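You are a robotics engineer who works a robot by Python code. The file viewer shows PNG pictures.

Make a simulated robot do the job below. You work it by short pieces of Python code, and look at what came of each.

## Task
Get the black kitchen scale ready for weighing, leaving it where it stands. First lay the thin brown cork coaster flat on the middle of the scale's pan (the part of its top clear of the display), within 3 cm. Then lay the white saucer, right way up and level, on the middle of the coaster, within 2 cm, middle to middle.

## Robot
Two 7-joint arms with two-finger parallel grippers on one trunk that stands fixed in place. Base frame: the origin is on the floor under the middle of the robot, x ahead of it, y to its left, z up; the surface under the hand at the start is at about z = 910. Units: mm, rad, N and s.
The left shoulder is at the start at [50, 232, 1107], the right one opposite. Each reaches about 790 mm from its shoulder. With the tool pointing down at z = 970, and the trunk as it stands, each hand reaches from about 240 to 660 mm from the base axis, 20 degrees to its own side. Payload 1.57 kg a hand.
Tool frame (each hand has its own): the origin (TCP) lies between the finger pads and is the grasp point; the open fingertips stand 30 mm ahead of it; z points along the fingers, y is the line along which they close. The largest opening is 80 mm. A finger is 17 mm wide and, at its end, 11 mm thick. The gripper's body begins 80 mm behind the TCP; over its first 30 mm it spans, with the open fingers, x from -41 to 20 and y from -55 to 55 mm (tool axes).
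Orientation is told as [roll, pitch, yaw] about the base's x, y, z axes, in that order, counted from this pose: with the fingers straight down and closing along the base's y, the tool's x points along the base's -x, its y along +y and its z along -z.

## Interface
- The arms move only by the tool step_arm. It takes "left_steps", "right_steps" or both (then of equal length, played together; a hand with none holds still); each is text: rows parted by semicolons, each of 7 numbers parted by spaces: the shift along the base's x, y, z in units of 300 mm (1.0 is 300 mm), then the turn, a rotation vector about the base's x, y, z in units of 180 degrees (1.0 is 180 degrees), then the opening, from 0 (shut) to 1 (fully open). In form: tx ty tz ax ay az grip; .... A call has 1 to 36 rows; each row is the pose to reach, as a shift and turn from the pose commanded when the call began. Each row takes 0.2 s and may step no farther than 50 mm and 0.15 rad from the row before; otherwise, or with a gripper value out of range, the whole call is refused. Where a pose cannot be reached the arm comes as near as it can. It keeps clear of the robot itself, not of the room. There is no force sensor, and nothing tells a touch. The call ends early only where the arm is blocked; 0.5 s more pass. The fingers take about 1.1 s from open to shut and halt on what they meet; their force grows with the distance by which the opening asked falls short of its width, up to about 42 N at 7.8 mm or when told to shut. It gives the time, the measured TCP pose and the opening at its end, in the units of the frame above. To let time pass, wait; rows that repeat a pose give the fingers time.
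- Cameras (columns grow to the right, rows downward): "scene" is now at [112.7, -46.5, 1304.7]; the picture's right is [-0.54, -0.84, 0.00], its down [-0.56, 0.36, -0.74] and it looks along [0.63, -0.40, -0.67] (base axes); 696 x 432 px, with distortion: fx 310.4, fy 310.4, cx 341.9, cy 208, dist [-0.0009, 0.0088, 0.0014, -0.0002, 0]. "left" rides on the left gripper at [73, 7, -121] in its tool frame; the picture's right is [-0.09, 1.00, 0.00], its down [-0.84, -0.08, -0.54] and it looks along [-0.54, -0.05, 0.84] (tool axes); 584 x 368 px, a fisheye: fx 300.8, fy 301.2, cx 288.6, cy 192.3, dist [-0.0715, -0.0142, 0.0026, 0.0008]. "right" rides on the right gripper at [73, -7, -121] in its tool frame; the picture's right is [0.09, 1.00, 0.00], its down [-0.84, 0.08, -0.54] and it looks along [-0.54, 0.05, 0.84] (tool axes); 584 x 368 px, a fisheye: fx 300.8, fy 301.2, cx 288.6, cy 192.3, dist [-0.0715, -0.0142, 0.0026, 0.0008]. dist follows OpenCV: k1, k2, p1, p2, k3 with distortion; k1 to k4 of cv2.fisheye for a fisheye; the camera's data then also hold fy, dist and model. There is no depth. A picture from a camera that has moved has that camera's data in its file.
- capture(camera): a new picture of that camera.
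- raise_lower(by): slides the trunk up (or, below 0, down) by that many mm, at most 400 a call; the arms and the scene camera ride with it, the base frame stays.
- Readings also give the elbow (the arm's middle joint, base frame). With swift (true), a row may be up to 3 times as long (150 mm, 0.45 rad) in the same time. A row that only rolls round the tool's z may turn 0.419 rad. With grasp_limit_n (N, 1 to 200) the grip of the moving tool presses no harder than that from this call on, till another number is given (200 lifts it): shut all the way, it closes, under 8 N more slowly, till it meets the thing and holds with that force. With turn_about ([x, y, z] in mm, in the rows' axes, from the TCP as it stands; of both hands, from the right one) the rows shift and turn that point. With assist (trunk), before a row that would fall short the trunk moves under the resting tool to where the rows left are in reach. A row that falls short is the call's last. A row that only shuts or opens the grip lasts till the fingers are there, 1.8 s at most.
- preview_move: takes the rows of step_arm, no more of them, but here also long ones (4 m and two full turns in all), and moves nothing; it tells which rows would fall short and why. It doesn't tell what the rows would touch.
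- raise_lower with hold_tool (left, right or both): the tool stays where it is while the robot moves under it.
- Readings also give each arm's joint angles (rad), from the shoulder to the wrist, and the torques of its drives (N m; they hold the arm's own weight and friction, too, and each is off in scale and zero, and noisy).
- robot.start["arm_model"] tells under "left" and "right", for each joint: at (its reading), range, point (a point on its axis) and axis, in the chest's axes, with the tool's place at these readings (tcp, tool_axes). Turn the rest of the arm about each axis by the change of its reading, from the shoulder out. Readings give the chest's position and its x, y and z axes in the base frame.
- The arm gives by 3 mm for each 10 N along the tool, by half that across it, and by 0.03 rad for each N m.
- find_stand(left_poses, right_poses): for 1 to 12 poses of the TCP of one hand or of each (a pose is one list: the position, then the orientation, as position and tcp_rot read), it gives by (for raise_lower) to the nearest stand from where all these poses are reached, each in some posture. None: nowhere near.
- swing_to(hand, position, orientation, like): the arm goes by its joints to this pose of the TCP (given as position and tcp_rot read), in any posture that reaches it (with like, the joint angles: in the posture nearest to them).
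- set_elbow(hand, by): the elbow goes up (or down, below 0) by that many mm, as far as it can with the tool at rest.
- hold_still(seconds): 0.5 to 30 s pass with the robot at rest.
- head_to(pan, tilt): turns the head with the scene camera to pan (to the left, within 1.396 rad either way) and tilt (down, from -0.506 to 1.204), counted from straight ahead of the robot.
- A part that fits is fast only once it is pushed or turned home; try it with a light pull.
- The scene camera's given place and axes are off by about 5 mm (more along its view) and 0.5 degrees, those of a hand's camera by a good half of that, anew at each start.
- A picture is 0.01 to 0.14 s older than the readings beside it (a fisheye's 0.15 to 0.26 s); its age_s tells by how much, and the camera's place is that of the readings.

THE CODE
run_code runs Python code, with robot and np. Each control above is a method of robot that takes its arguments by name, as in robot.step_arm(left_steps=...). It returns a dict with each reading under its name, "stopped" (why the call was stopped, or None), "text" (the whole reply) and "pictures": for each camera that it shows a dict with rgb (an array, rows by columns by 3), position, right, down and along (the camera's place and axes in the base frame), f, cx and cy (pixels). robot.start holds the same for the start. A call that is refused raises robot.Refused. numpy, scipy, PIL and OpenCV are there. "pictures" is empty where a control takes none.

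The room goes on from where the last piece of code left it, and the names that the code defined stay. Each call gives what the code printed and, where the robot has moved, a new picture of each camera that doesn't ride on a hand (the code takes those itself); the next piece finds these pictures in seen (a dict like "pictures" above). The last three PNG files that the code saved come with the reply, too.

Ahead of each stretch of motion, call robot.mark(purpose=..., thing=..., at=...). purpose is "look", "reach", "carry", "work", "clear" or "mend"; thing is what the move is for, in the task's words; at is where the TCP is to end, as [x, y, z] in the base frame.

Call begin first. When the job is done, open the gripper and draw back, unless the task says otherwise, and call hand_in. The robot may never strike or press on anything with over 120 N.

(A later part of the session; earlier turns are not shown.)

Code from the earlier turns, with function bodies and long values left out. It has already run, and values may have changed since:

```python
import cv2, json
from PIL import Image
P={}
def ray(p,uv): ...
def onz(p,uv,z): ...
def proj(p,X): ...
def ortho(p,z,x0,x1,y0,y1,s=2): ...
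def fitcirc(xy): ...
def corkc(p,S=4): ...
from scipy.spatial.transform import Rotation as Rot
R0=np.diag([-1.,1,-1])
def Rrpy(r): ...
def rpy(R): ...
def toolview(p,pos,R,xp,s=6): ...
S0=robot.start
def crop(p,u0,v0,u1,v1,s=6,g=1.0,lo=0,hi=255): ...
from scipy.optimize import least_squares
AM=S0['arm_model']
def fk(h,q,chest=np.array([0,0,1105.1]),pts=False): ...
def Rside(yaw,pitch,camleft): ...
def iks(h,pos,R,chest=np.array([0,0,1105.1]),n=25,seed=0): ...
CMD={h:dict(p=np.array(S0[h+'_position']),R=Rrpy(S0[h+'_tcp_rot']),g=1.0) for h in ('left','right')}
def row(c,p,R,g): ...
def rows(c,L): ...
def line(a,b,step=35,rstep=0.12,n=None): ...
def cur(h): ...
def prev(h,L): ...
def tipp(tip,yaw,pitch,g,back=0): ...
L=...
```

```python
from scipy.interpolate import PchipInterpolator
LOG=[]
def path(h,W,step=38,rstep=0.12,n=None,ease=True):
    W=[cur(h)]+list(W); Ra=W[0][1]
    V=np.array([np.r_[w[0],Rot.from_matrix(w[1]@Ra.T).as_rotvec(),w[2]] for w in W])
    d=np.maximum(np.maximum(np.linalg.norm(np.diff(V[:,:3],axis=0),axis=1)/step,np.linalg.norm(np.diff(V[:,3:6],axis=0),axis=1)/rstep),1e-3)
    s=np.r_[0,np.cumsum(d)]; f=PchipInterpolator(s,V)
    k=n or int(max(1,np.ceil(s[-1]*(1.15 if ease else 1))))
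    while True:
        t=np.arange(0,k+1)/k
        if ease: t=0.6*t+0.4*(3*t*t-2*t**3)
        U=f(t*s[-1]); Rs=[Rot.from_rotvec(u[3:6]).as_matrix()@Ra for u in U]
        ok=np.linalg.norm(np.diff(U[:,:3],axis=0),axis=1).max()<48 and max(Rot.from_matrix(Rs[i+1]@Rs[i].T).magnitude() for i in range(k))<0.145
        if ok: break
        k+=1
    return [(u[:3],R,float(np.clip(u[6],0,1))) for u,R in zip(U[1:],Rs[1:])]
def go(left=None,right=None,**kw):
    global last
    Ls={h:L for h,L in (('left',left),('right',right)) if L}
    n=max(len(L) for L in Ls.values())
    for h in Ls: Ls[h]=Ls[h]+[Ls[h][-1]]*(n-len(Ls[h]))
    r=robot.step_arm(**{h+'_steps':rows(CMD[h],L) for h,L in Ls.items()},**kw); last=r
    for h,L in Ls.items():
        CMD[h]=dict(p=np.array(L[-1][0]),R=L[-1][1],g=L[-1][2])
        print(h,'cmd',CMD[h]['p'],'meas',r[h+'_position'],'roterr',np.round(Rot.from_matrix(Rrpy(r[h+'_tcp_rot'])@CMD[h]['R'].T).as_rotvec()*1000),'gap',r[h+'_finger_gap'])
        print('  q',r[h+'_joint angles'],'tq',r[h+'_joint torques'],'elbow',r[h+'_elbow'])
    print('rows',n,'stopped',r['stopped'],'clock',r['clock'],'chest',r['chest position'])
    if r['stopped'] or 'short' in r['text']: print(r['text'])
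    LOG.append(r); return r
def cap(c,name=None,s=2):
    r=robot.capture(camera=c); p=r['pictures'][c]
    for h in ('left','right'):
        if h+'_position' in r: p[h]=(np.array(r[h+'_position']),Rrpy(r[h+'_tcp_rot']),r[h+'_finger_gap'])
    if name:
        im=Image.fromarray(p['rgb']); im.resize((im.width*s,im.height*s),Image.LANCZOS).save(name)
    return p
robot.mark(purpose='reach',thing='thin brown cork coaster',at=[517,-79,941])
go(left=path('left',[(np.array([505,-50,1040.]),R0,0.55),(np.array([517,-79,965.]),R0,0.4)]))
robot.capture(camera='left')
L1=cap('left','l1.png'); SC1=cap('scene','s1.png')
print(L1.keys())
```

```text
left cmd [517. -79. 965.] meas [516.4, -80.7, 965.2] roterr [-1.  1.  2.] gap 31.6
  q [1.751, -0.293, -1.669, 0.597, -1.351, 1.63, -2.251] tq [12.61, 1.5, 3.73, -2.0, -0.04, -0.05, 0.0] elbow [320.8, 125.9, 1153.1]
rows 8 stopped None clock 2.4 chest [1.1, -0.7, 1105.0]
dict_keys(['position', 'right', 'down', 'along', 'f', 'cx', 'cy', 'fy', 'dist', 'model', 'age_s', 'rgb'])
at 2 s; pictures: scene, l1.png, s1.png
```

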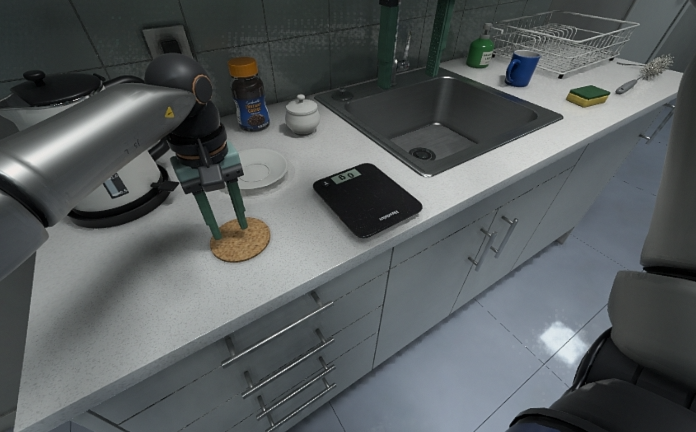

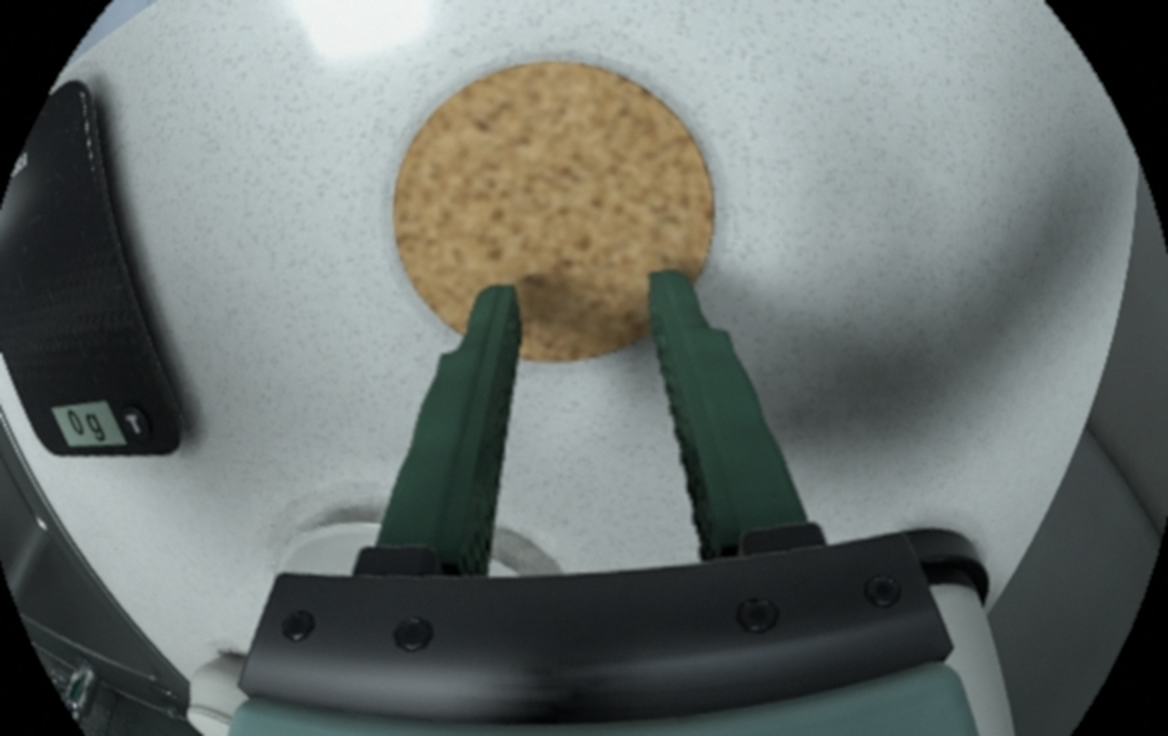

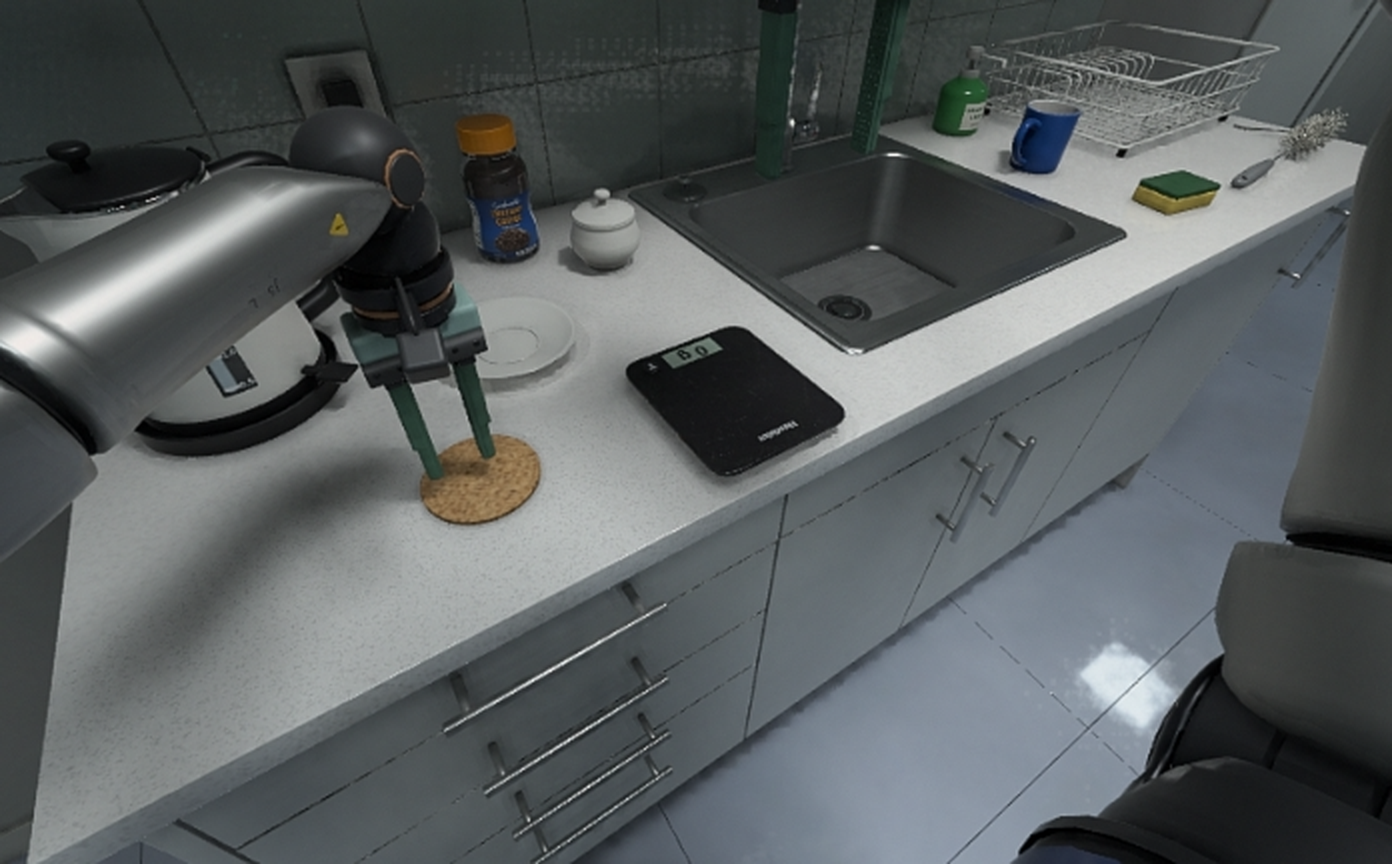

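```python
print(last['text'])
for nm,p in (('scene',SC1),('left',L1),('right',cap('right','r1.png'))):
    ct=corkc(p)
    for z in (905,910,915,920):
        xy=onz(p,ct,z)[:,:2]; k=np.ones(len(xy),bool)
        for it in range(12):
            c,r,s=fitcirc(xy[k]); e=np.linalg.norm(xy-c,axis=1)-r; k=e>-max(0.6,0.8*s)
        print(nm,z,c,round(r,2),round(s,2),k.mean().round(2))
tips=np.array([[516.4,-80.7+21,935.2],[516.4,-80.7-21,935.2]])
print(proj(SC1,tips),proj(L1,tips))
Image.fromarray(crop(SC1,160,135,320,305,7)).save('c1.png')
Image.fromarray(np.hstack([ortho(P['left'],913,360,620,-220,60,3),ortho(L1,913,360,620,-220,60,3)])).save('o.png')
```

```text
clock: 2.4
left_position: [516.4, -80.7, 965.2]
left_tcp_rot: [-0.001, 0.001, 0.002]
left_finger_gap: 31.6
left_joint angles: [1.751, -0.293, -1.669, 0.597, -1.351, 1.63, -2.251]
left_joint torques: [12.61, 1.5, 3.73, -2.0, -0.04, -0.05, 0.0]
left_elbow: [320.8, 125.9, 1153.1]
right_position: [455.8, -376.8, 1171.4]
right_tcp_rot: [0.0, -0.001, -0.001]
right_finger_gap: 80.0
right_joint angles: [-0.534, 2.457, 0.679, 1.127, 2.271, -1.808, 0.176]
right_joint torques: [12.51, 5.8, 3.27, -2.35, -0.08, -0.05, -0.08]
right_elbow: [185.1, -409.7, 1303.9]
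left joints allow a turn about the tool's z of: [0.698, -5.236]
trunk travel left (down, up): [-275.0, 168.0]
chest position: [1.1, -0.7, 1105.0]
chest axes: [[1.0, 0.0, -0.0001], [0.0, 1.0, 0.0], [0.0001, 0.0, 1.0]]
head pan, tilt: [-0.569, 0.733]
scene 905 [516.91 -94.92] 51.65 0.33 0.47
scene 910 [511.84 -94.29] 50.99 0.33 0.48
scene 915 [506.78 -93.69] 50.33 0.33 0.48
scene 920 [501.73 -93.03] 49.69 0.33 0.49
left 905 [497.08 -88.3 ] 51.77 0.17 0.73
left 910 [495.57 -87.93] 50.35 0.17 0.73
left 915 [494.07 -87.56] 48.93 0.16 0.73
left 920 [492.56 -87.19] 47.51 0.16 0.74
right 905 [494.77 -79.74] 52.05 0.27 0.52
right 910 [493.35 -83.63] 51.36 0.27 0.53
right 915 [491.92 -87.53] 50.68 0.27 0.53
right 920 [490.48 -91.43] 50.01 0.27 0.54
[[214.99 233.95]
 [240.15 224.08]] [[327.02 153.73]
 [253.29 159.62]]
at 2 s; pictures: r1.png, c1.png, o.png
```

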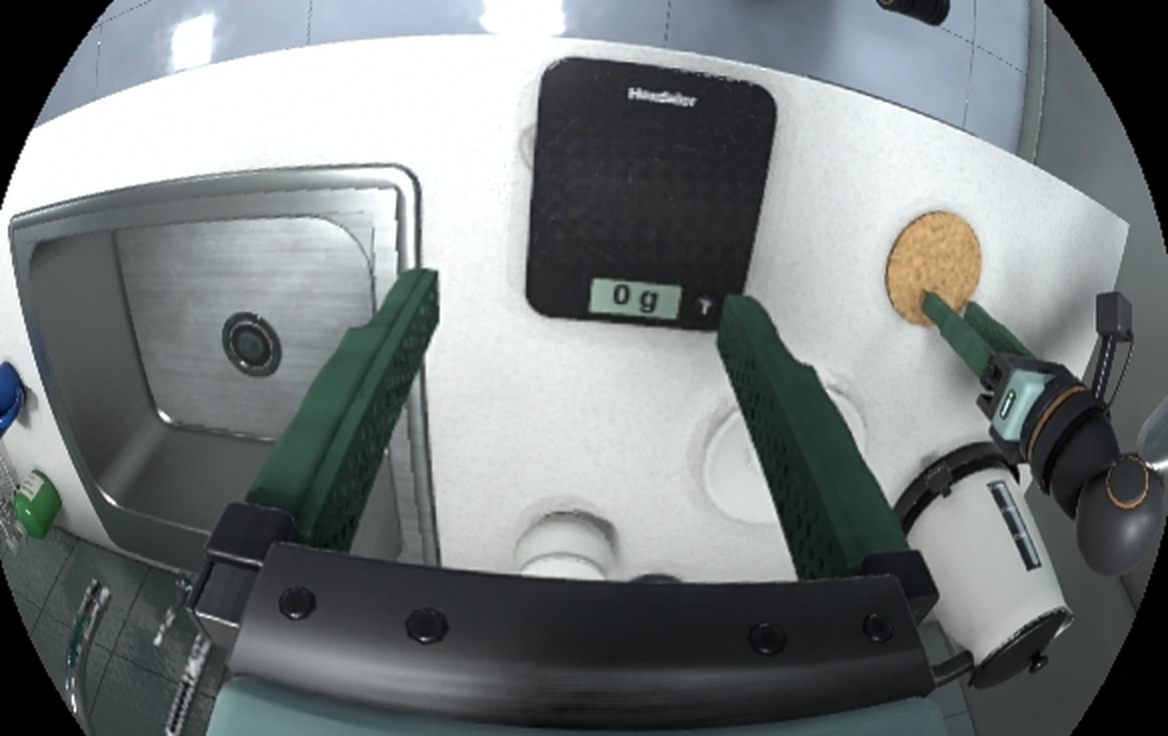

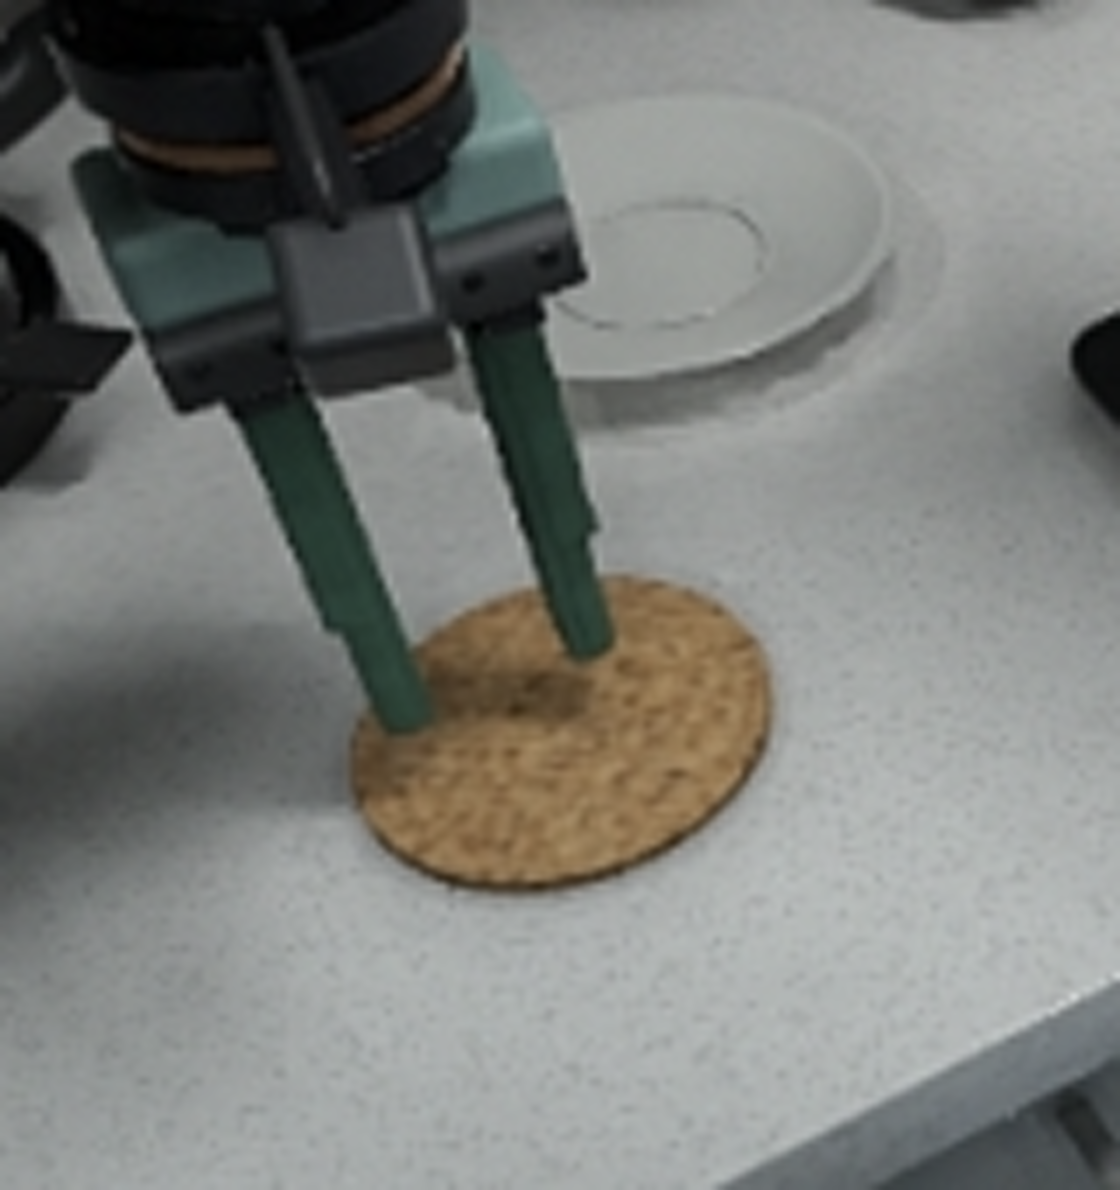

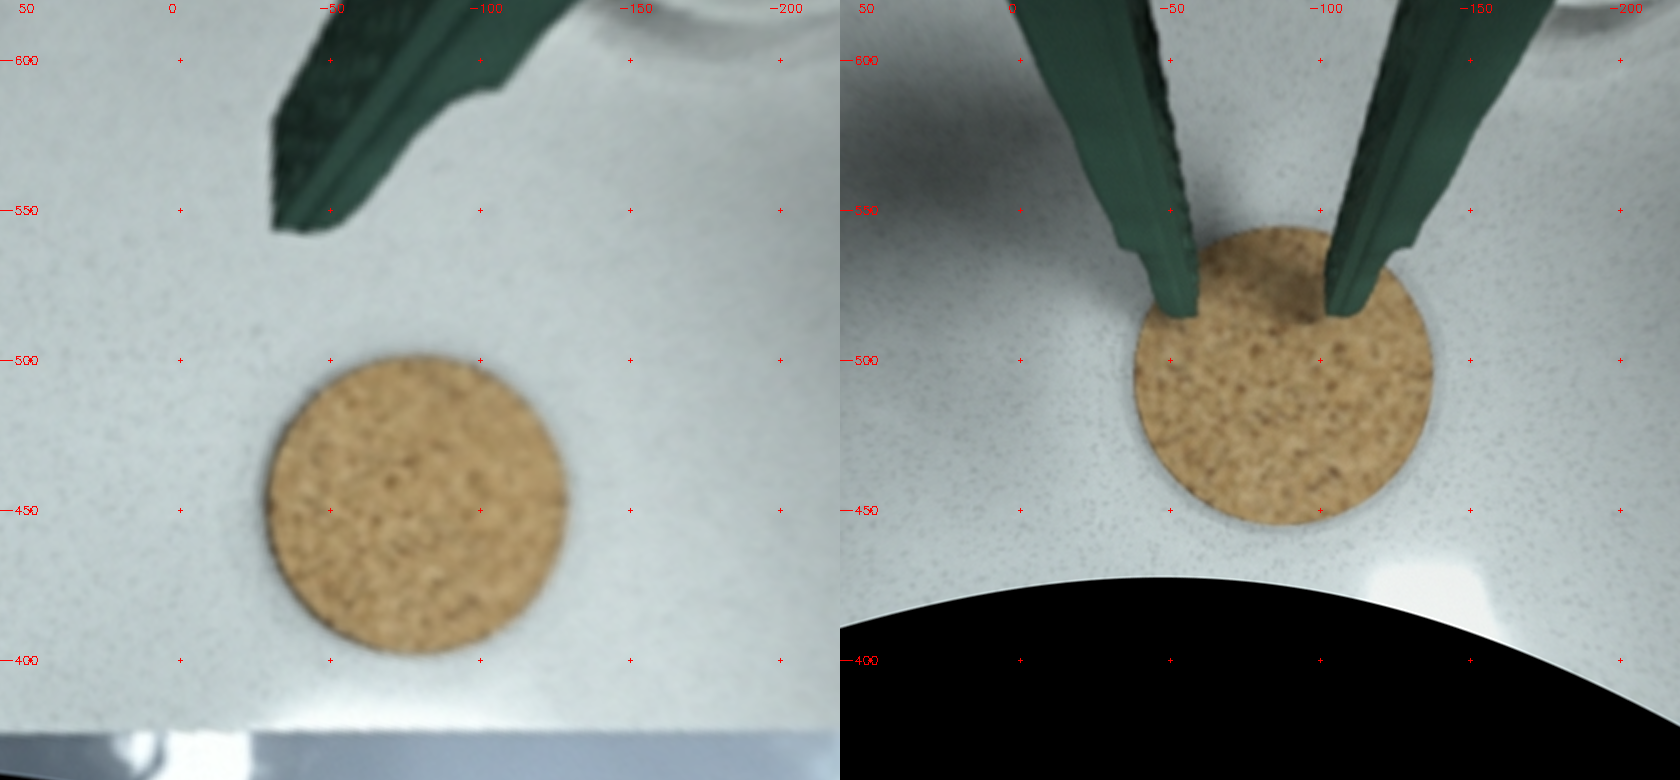

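```python
def corkfit(p,z,roi=None):
    ct=corkc(p); xy=onz(p,ct,z)[:,:2]
    best=None; rs=np.random.RandomState(0)
    for it in range(400):
        c,r,_=fitcirc(xy[rs.choice(len(xy),3,replace=False)])
        if not 44<r<56: continue
        k=np.abs(np.linalg.norm(xy-c,axis=1)-r)<0.7
        if best is None or k.sum()>best.sum(): best=k
    c,r,s=fitcirc(xy[best]); return c,round(r,2),round(s,2),best.mean().round(2)
for c in ('scene','left','right'):
    p=cap(c); print(c,p['age_s'],corkfit(p,913))
r=robot.hold_still(seconds=0.5); print(r['clock'])
Q={}
for c in ('scene','left','right'):
    p=cap(c,c+'2.png'); Q[c]=p; print(c,p['age_s'],corkfit(p,913))
```

```text
scene 0.046 (array([507.52, -94.37]), np.float64(49.36), np.float64(0.28), np.float64(0.54))
left 0.236 (array([494.63, -87.73]), np.float64(49.5), np.float64(0.2), np.float64(0.76))
right 0.24 (array([493.22, -86.57]), np.float64(50.15), np.float64(0.34), np.float64(0.64))
3.0
scene 0.054 (array([507.33, -94.38]), np.float64(49.25), np.float64(0.26), np.float64(0.54))
left 0.212 (array([511.37, -90.87]), np.float64(49.57), np.float64(0.22), np.float64(0.64))
right 0.215 (array([510.73, -89.91]), np.float64(50.26), np.float64(0.37), np.float64(0.66))
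at 3 s; pictures: scene, scene2.png, left2.png, right2.png
```

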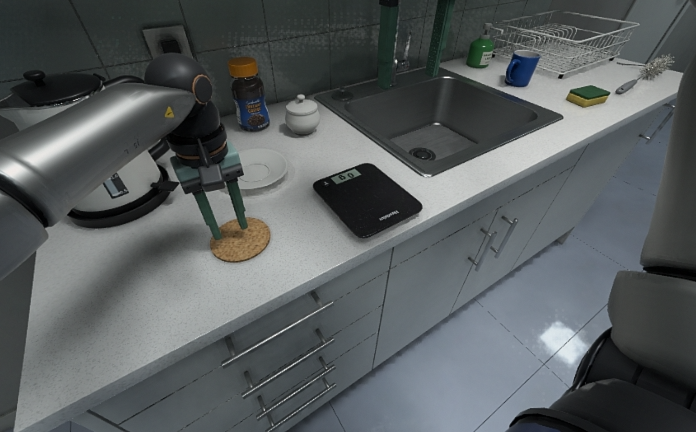

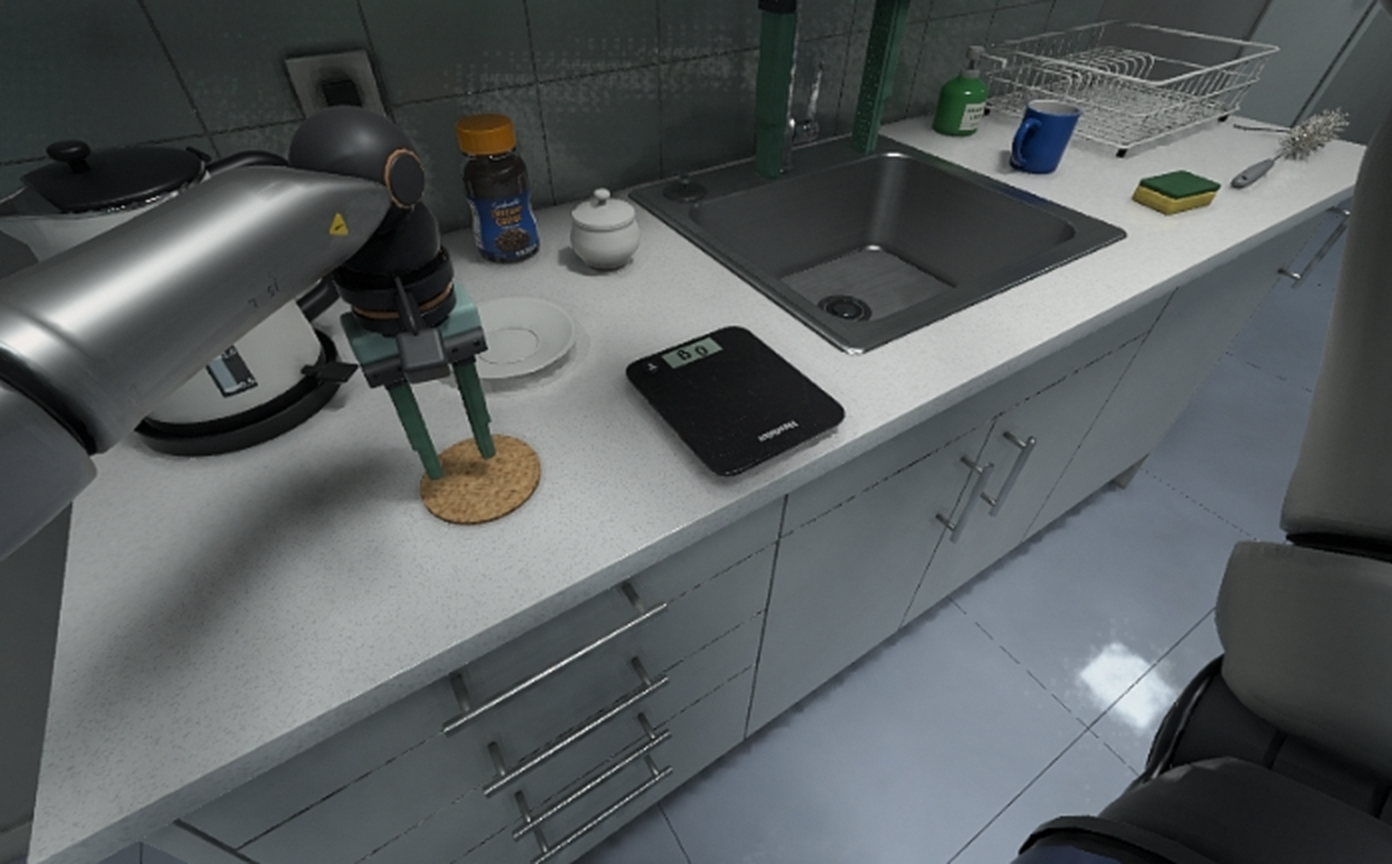

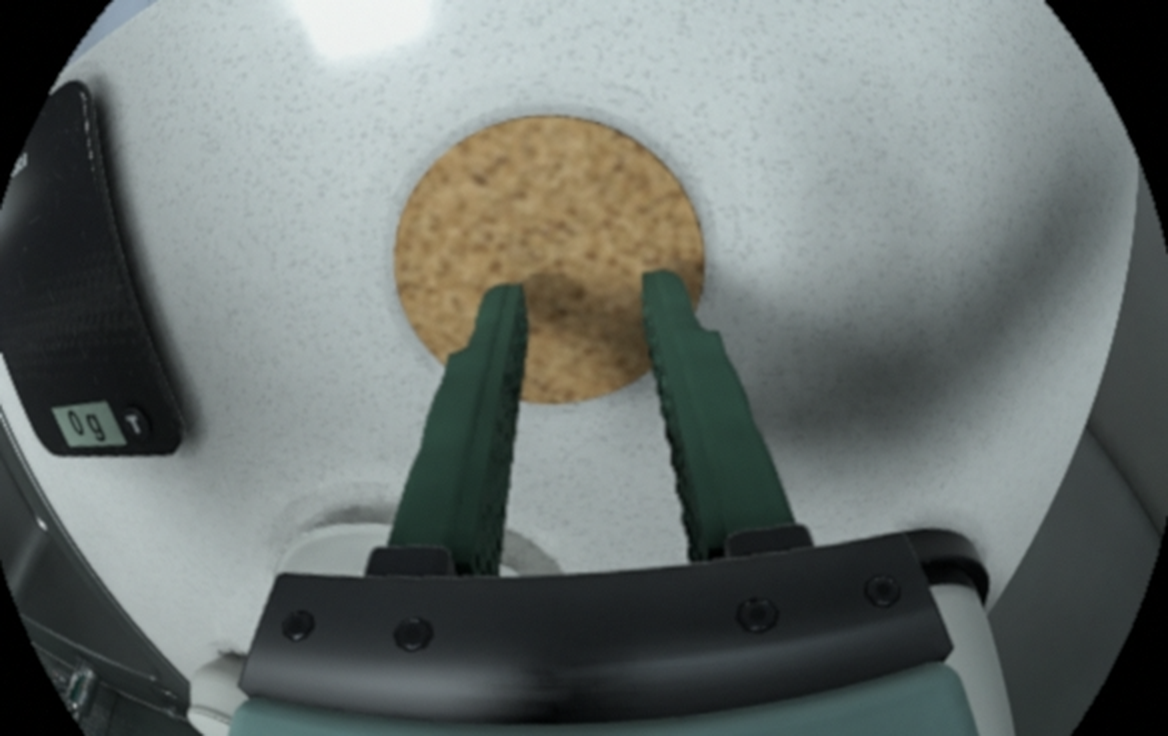

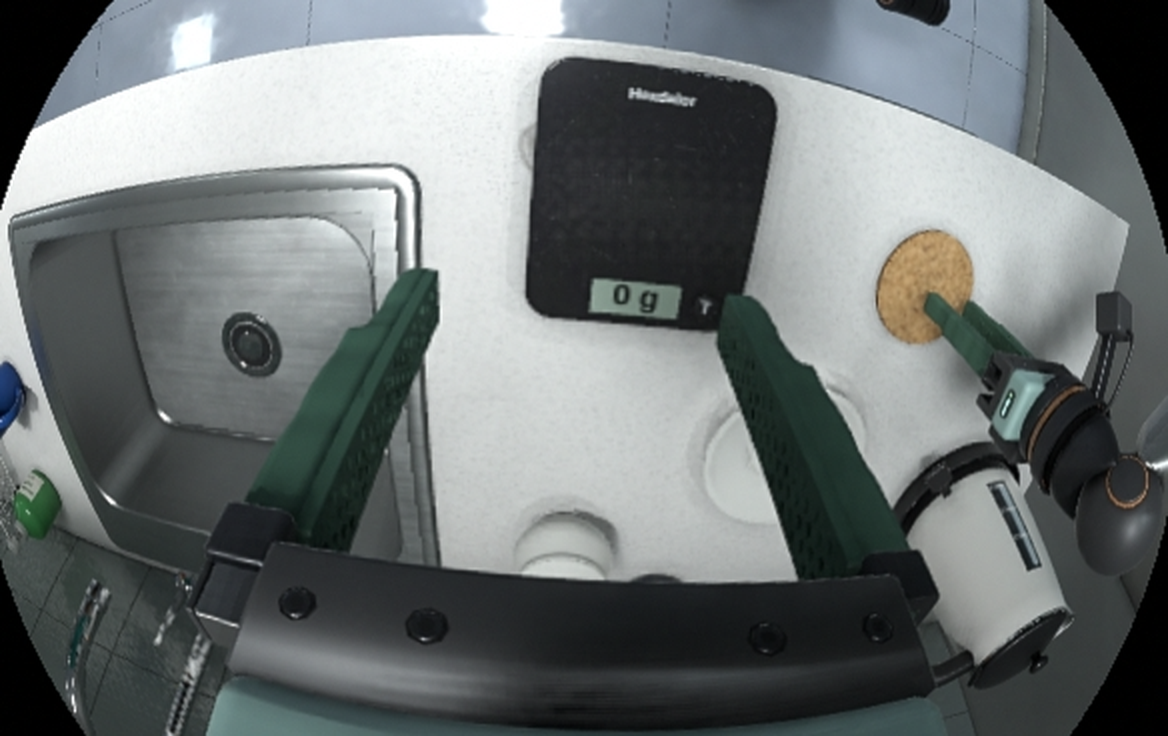

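```python
def toolray(p,pos,R,uv): return ray(p,uv)@R, (p['position']-pos)@R
pl0=(np.array(S0['left_position']),Rrpy(S0['left_tcp_rot'])); pl1=(np.array(r['left_position']),Rrpy(r['left_tcp_rot']))
print(r['left_finger_gap'])
def tv(p,pos,R,xp,y0,y1,z0,z1,s=12):
    ys=np.arange(y0,y1,1/s); zs=np.arange(z1,z0,-1/s)
    Y,Z=np.meshgrid(ys,zs)
    X=np.stack([np.full(Y.size,xp),Y.ravel(),Z.ravel()],1)@R.T+pos
    uv=proj(p,X).astype(np.float32).reshape(Y.shape+(2,))
    return cv2.remap(p['rgb'],uv[...,0],uv[...,1],cv2.INTER_CUBIC)
def grid(im,y0,y1,z0,z1,s=12):
    im=im.copy()
    for y in range(int(np.ceil(y0/5)*5),y1,5):
        for z in range(int(np.ceil(z0/5)*5),z1,5): cv2.drawMarker(im,(int((y-y0)*s),int((z1-z)*s)),(255,0,0),cv2.MARKER_CROSS,5,1)
        cv2.putText(im,str(y),(int((y-y0)*s)-10,12),0,0.4,(255,0,0),1)
    for z in range(int(np.ceil(z0/5)*5),z1,5): cv2.putText(im,str(z),(0,int((z1-z)*s)+4),0,0.4,(255,0,0),1)
    return im
a=tv(P['left'],*pl0,8.5,-65,65,-15,42); b=tv(Q['left'],*pl1,8.5,-65,65,-15,42)
Image.fromarray(np.vstack([grid(a,-65,65,-15,42),grid(b,-65,65,-15,42)])).save('fing.png')
Image.fromarray(np.hstack([crop(Q['right'],430,105,530,205,8),crop(Q['scene'],190,175,290,275,8)])).save('c1.png')
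```

```text
31.6
at 3 s; pictures: fing.png, c1.png
```

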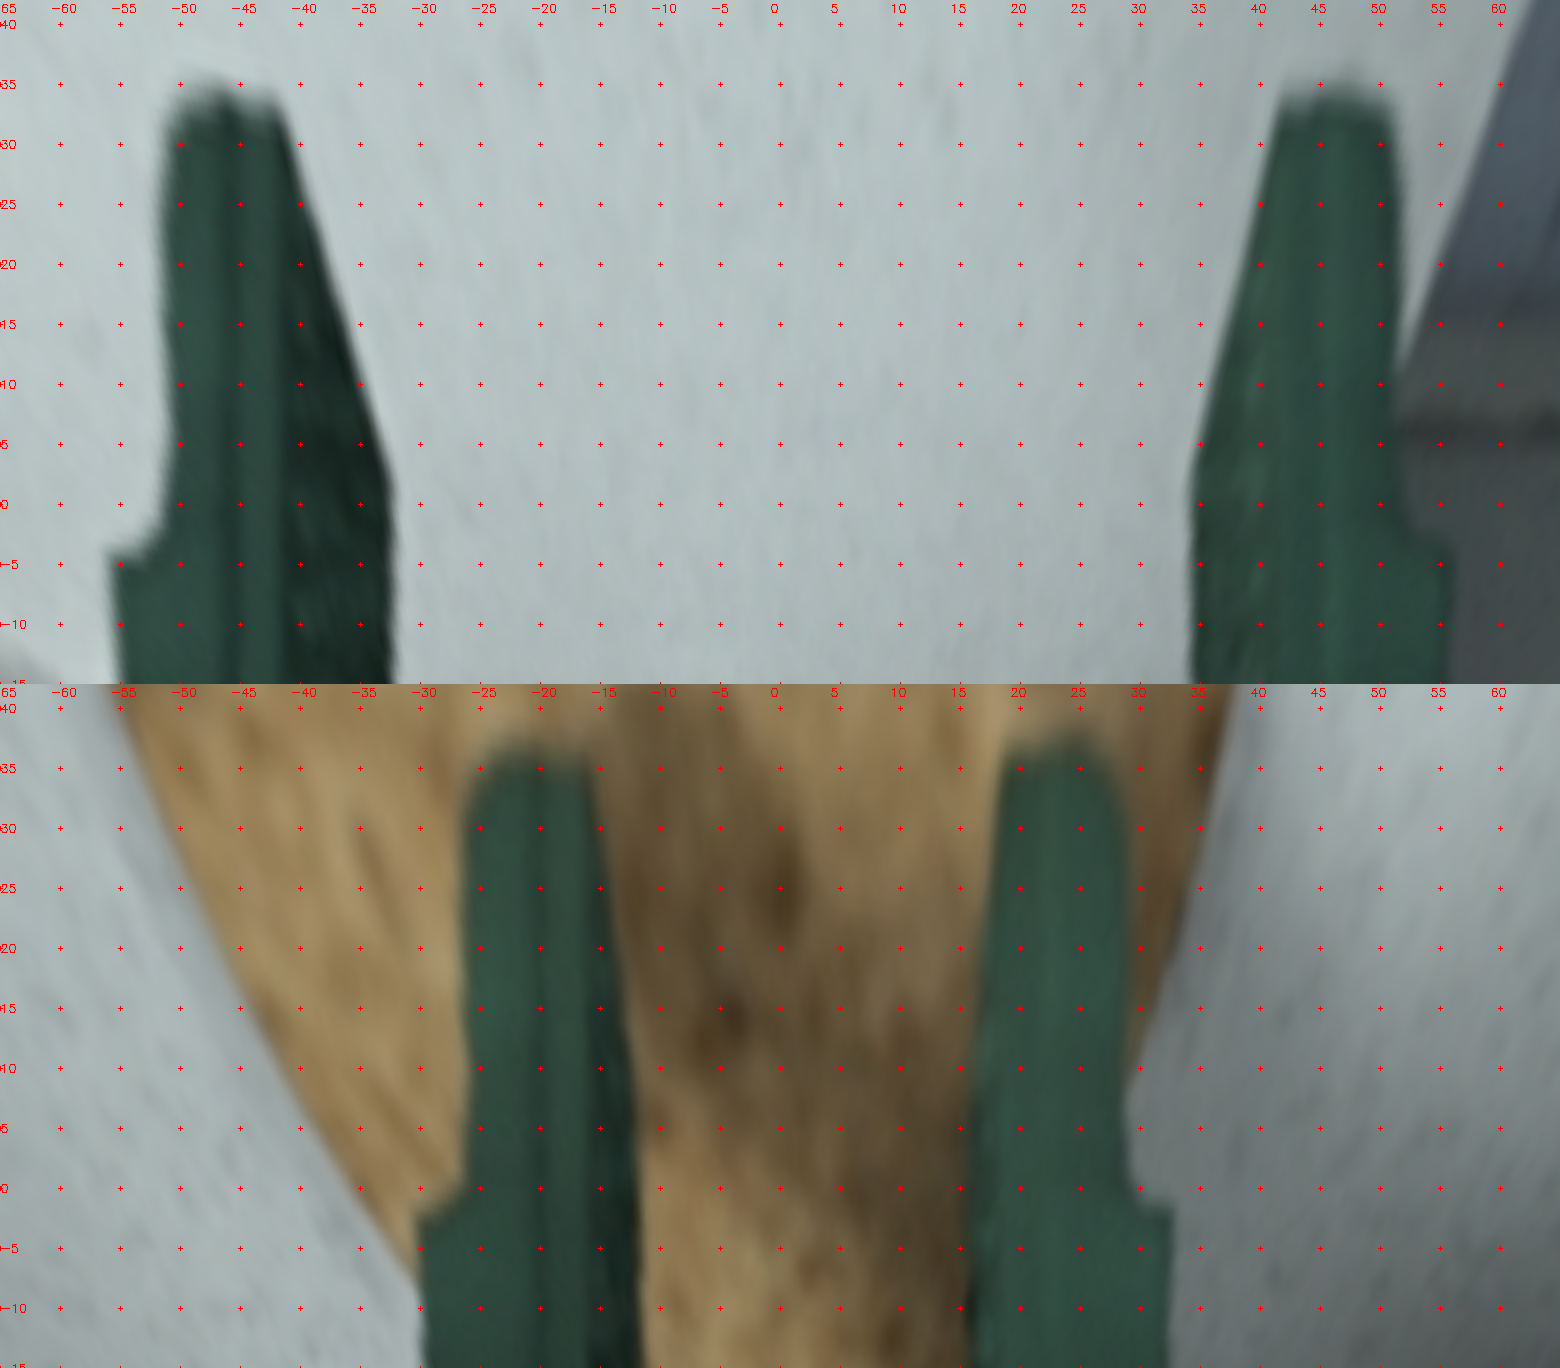

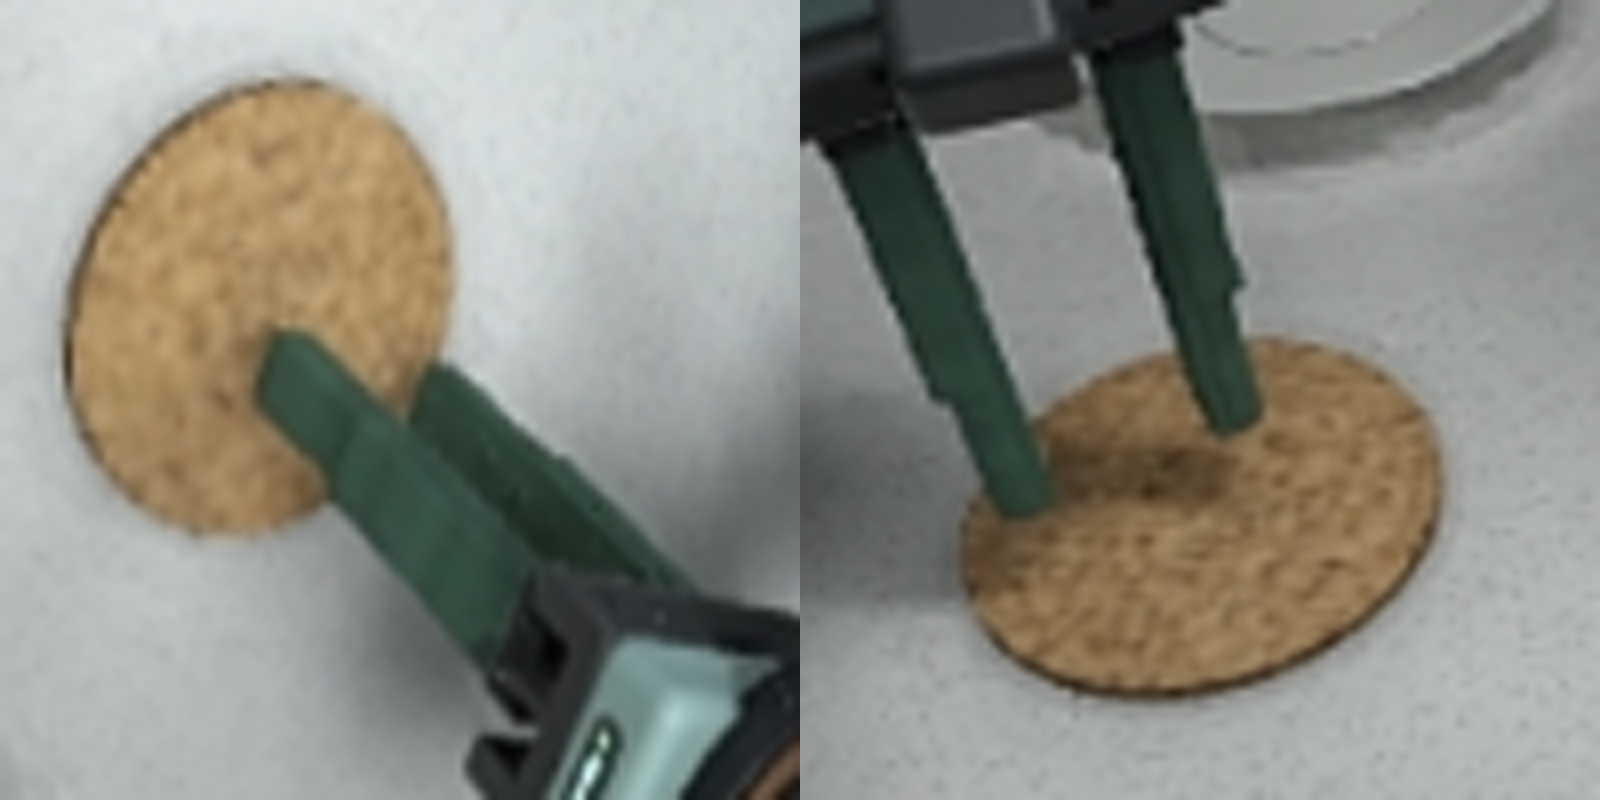

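```python
def campose(p,pos,R): return (p['position']-pos)@R, np.stack([p['right'],p['down'],p['along']])@R
print(campose(P['left'],*pl0)); print(campose(Q['left'],*pl1)); print(Q['left']['position'],pl1[0])
print(campose(P['right'],np.array(S0['right_position']),Rrpy(S0['right_tcp_rot'])))
print(Q['right']['position'],r['right_position'])
print(fk('left',r['left_joint angles'],np.array(r['chest position']))[0], fk('left',S0['left_joint angles'],np.array(S0['chest position']))[0])
def drawbox(p,pos,R,gap,u0,v0,u1,v1,s=12,zt=30,off=np.zeros(3)):
    im=crop(p,u0,v0,u1,v1,s,0.7).copy()
    for sg in (1,-1):
        ya,yb=sg*gap/2,sg*(gap/2+10.5)
        C=np.array([[8.5,ya,zt],[8.5,yb,zt],[-8.5,yb,zt],[-8.5,ya,zt]])
        D=C-[0,0,35]
        uv=lambda X:[tuple(int(t) for t in ((w-[u0,v0]+0.5)*s)) for w in proj(p,X@R.T+pos+off)]
        a,b=uv(C),uv(D)
        for i in range(4):
            cv2.line(im,a[i],a[(i+1)%4],(255,0,0),1); cv2.line(im,a[i],b[i],(255,255,0),1); cv2.line(im,b[i],b[(i+1)%4],(255,0,255),1)
    return im
cl=np.array([511.37,-90.87,0])
ims=[drawbox(Q['right'],*pl1,31.6,450,135,515,195,off=np.array([510.73,-89.91,0])-cl),drawbox(Q['scene'],*pl1,31.6,195,190,260,250,off=np.array([507.33,-94.38,0])-cl)]
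Image.fromarray(np.hstack(ims)).save('c1.png')
Image.fromarray(drawbox(Q['left'],*pl1,31.6,215,125,375,200,s=9)).save('c2.png')
```

```text
(array([  73.31,    4.82, -123.13]), array([[-0.09,  1.  , -0.  ],
       [-0.84, -0.08, -0.54],
       [-0.54, -0.05,  0.84]]))
(array([  74.31,    6.  , -122.64]), array([[-0.09,  1.  , -0.  ],
       [-0.84, -0.08, -0.54],
       [-0.54, -0.05,  0.84]]))
[ 442.1  -74.6 1088.1] [516.3 -80.7 965.4]
(array([  72.87,   -5.27, -121.67]), array([[ 0.09,  1.  , -0.  ],
       [-0.84,  0.08, -0.54],
       [-0.54,  0.05,  0.84]]))
[ 382.7 -382.  1293.1] [455.7, -376.8, 1171.5]
[517.2  -81.44 964.29] [ 470.98   68.   1143.84]
at 3 s; pictures: c1.png, c2.png
```

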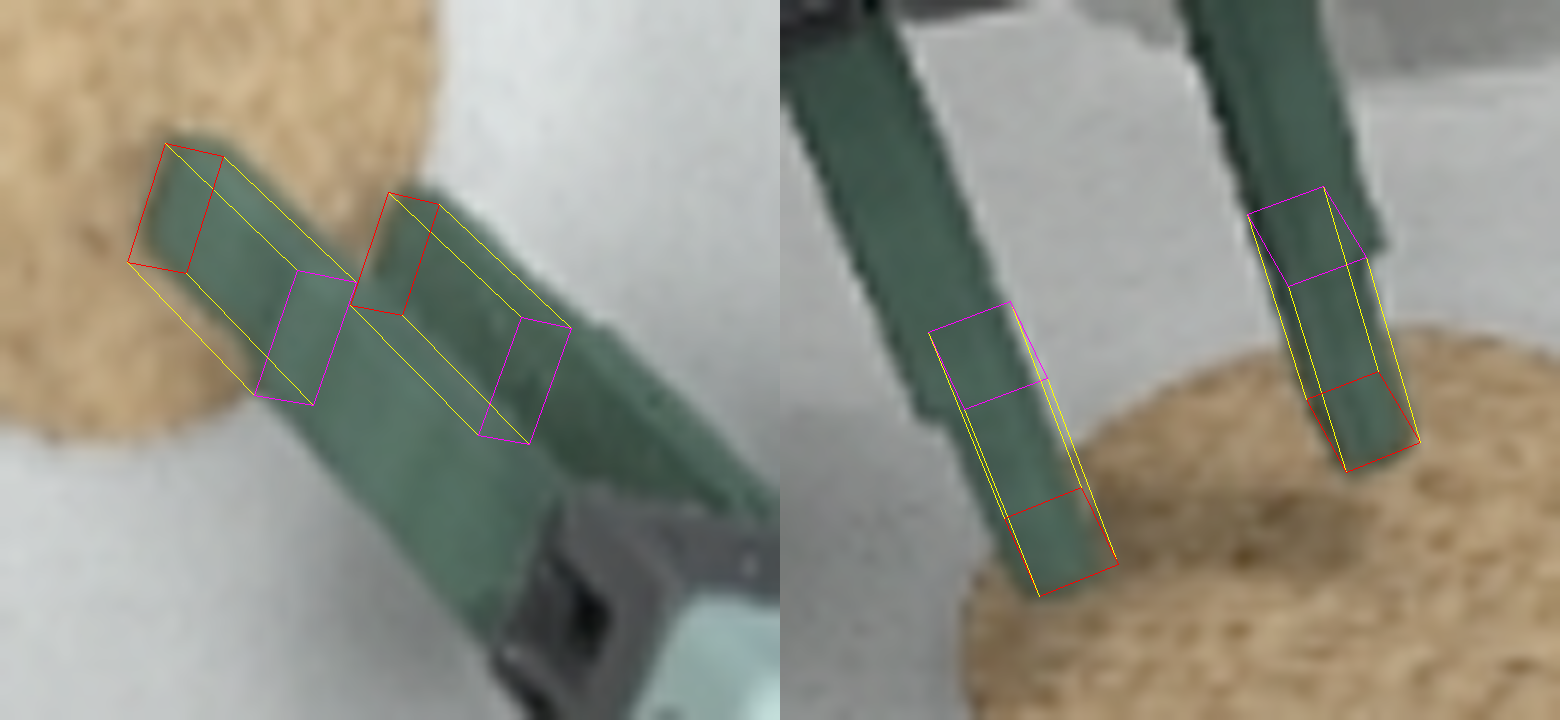

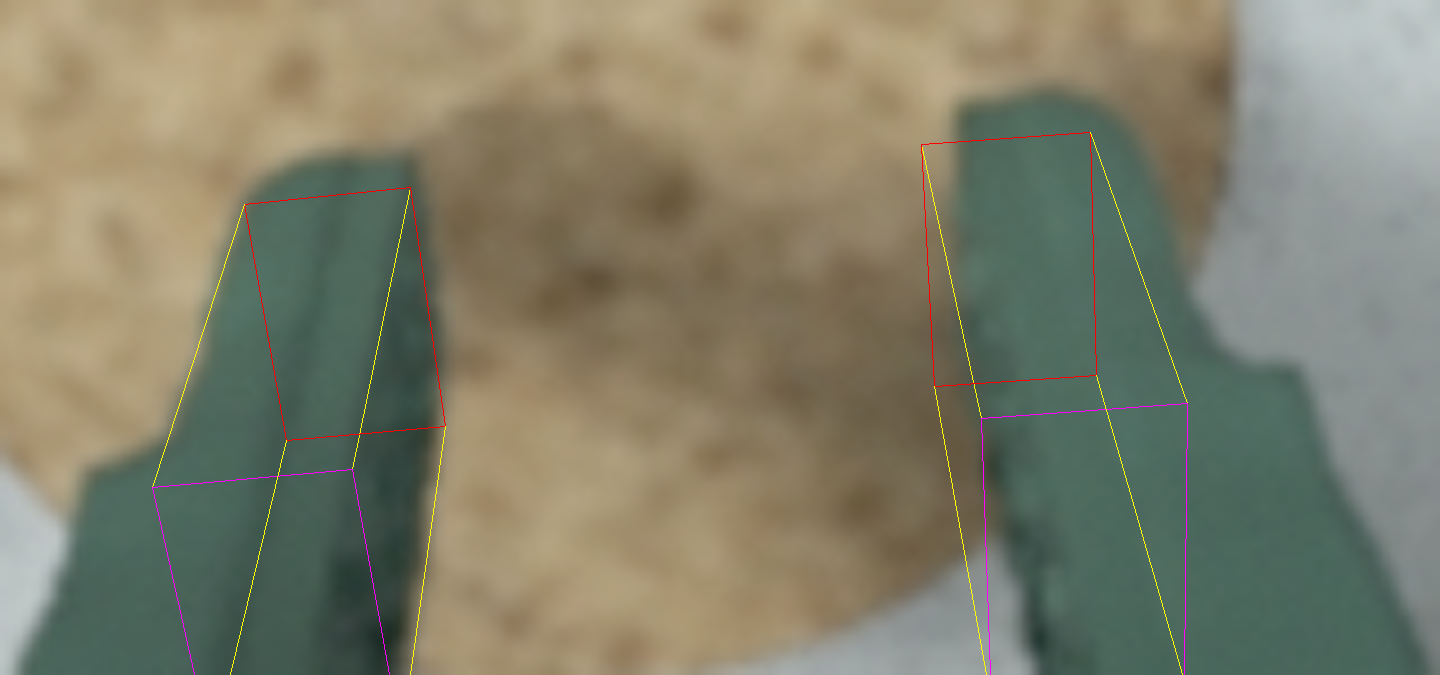

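```python
Rt=Rot.from_rotvec([0,-np.radians(18),0]).as_matrix()@R0
print(Rt[:,2])
corner=Rt@np.array([8.5,0,30]); print(corner)
Rh=Rot.from_rotvec([0,-np.radians(14),0]).as_matrix()@R0
tgt=np.array([569,-89.5,911.0])-corner
L=path('left',[(np.array([560,-88,958.]),Rh,0.4),(tgt,Rt,0.4)],step=20,rstep=0.09)
print(prev('left',L))
robot.mark(purpose='reach',thing='thin brown cork coaster',at=list(tgt))
r=go(left=L)
for c in ('scene','left','right'):
    p=cap(c,c+'3.png'); Q[c]=p; print(c,p['age_s'],corkfit(p,913))
pl=(np.array(r['left_position']),Rrpy(r['left_tcp_rot']))
print('corner',pl[0]+pl[1]@np.array([8.5,0,30]), fk('left',r['left_joint angles'],np.array(r['chest position']))[0], campose(Q['left'],*pl)[0])
```

```text
[ 0.31  0.   -0.95]
[  1.19   0.   -31.16]
every row is in reach
left cmd [567.81 -89.5  942.16] meas [568.4, -90.1, 941.7] roterr [ 4. -2.  1.] gap 31.6
  q [1.737, -0.281, -1.784, 0.707, -1.538, 1.354, -2.142] tq [13.35, 2.1, 3.93, -2.43, -0.32, -0.24, 0.03] elbow [322.9, 131.9, 1149.7]
rows 5 stopped None clock 4.3 chest [1.0, -0.8, 1105.0]
scene 0.034 (array([508.27, -94.83]), np.float64(50.13), np.float64(0.34), np.float64(0.79))
left 0.225 (array([513.43, -92.25]), np.float64(47.47), np.float64(0.12), np.float64(0.68))
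right 0.229 (array([510.98, -89.86]), np.float64(50.61), np.float64(0.38), np.float64(0.79))
corner [569.64 -89.98 910.54] [568.96 -91.4  940.57] [  72.55    4.79 -122.39]
at 4 s; pictures: scene, scene3.png, left3.png, right3.png
```

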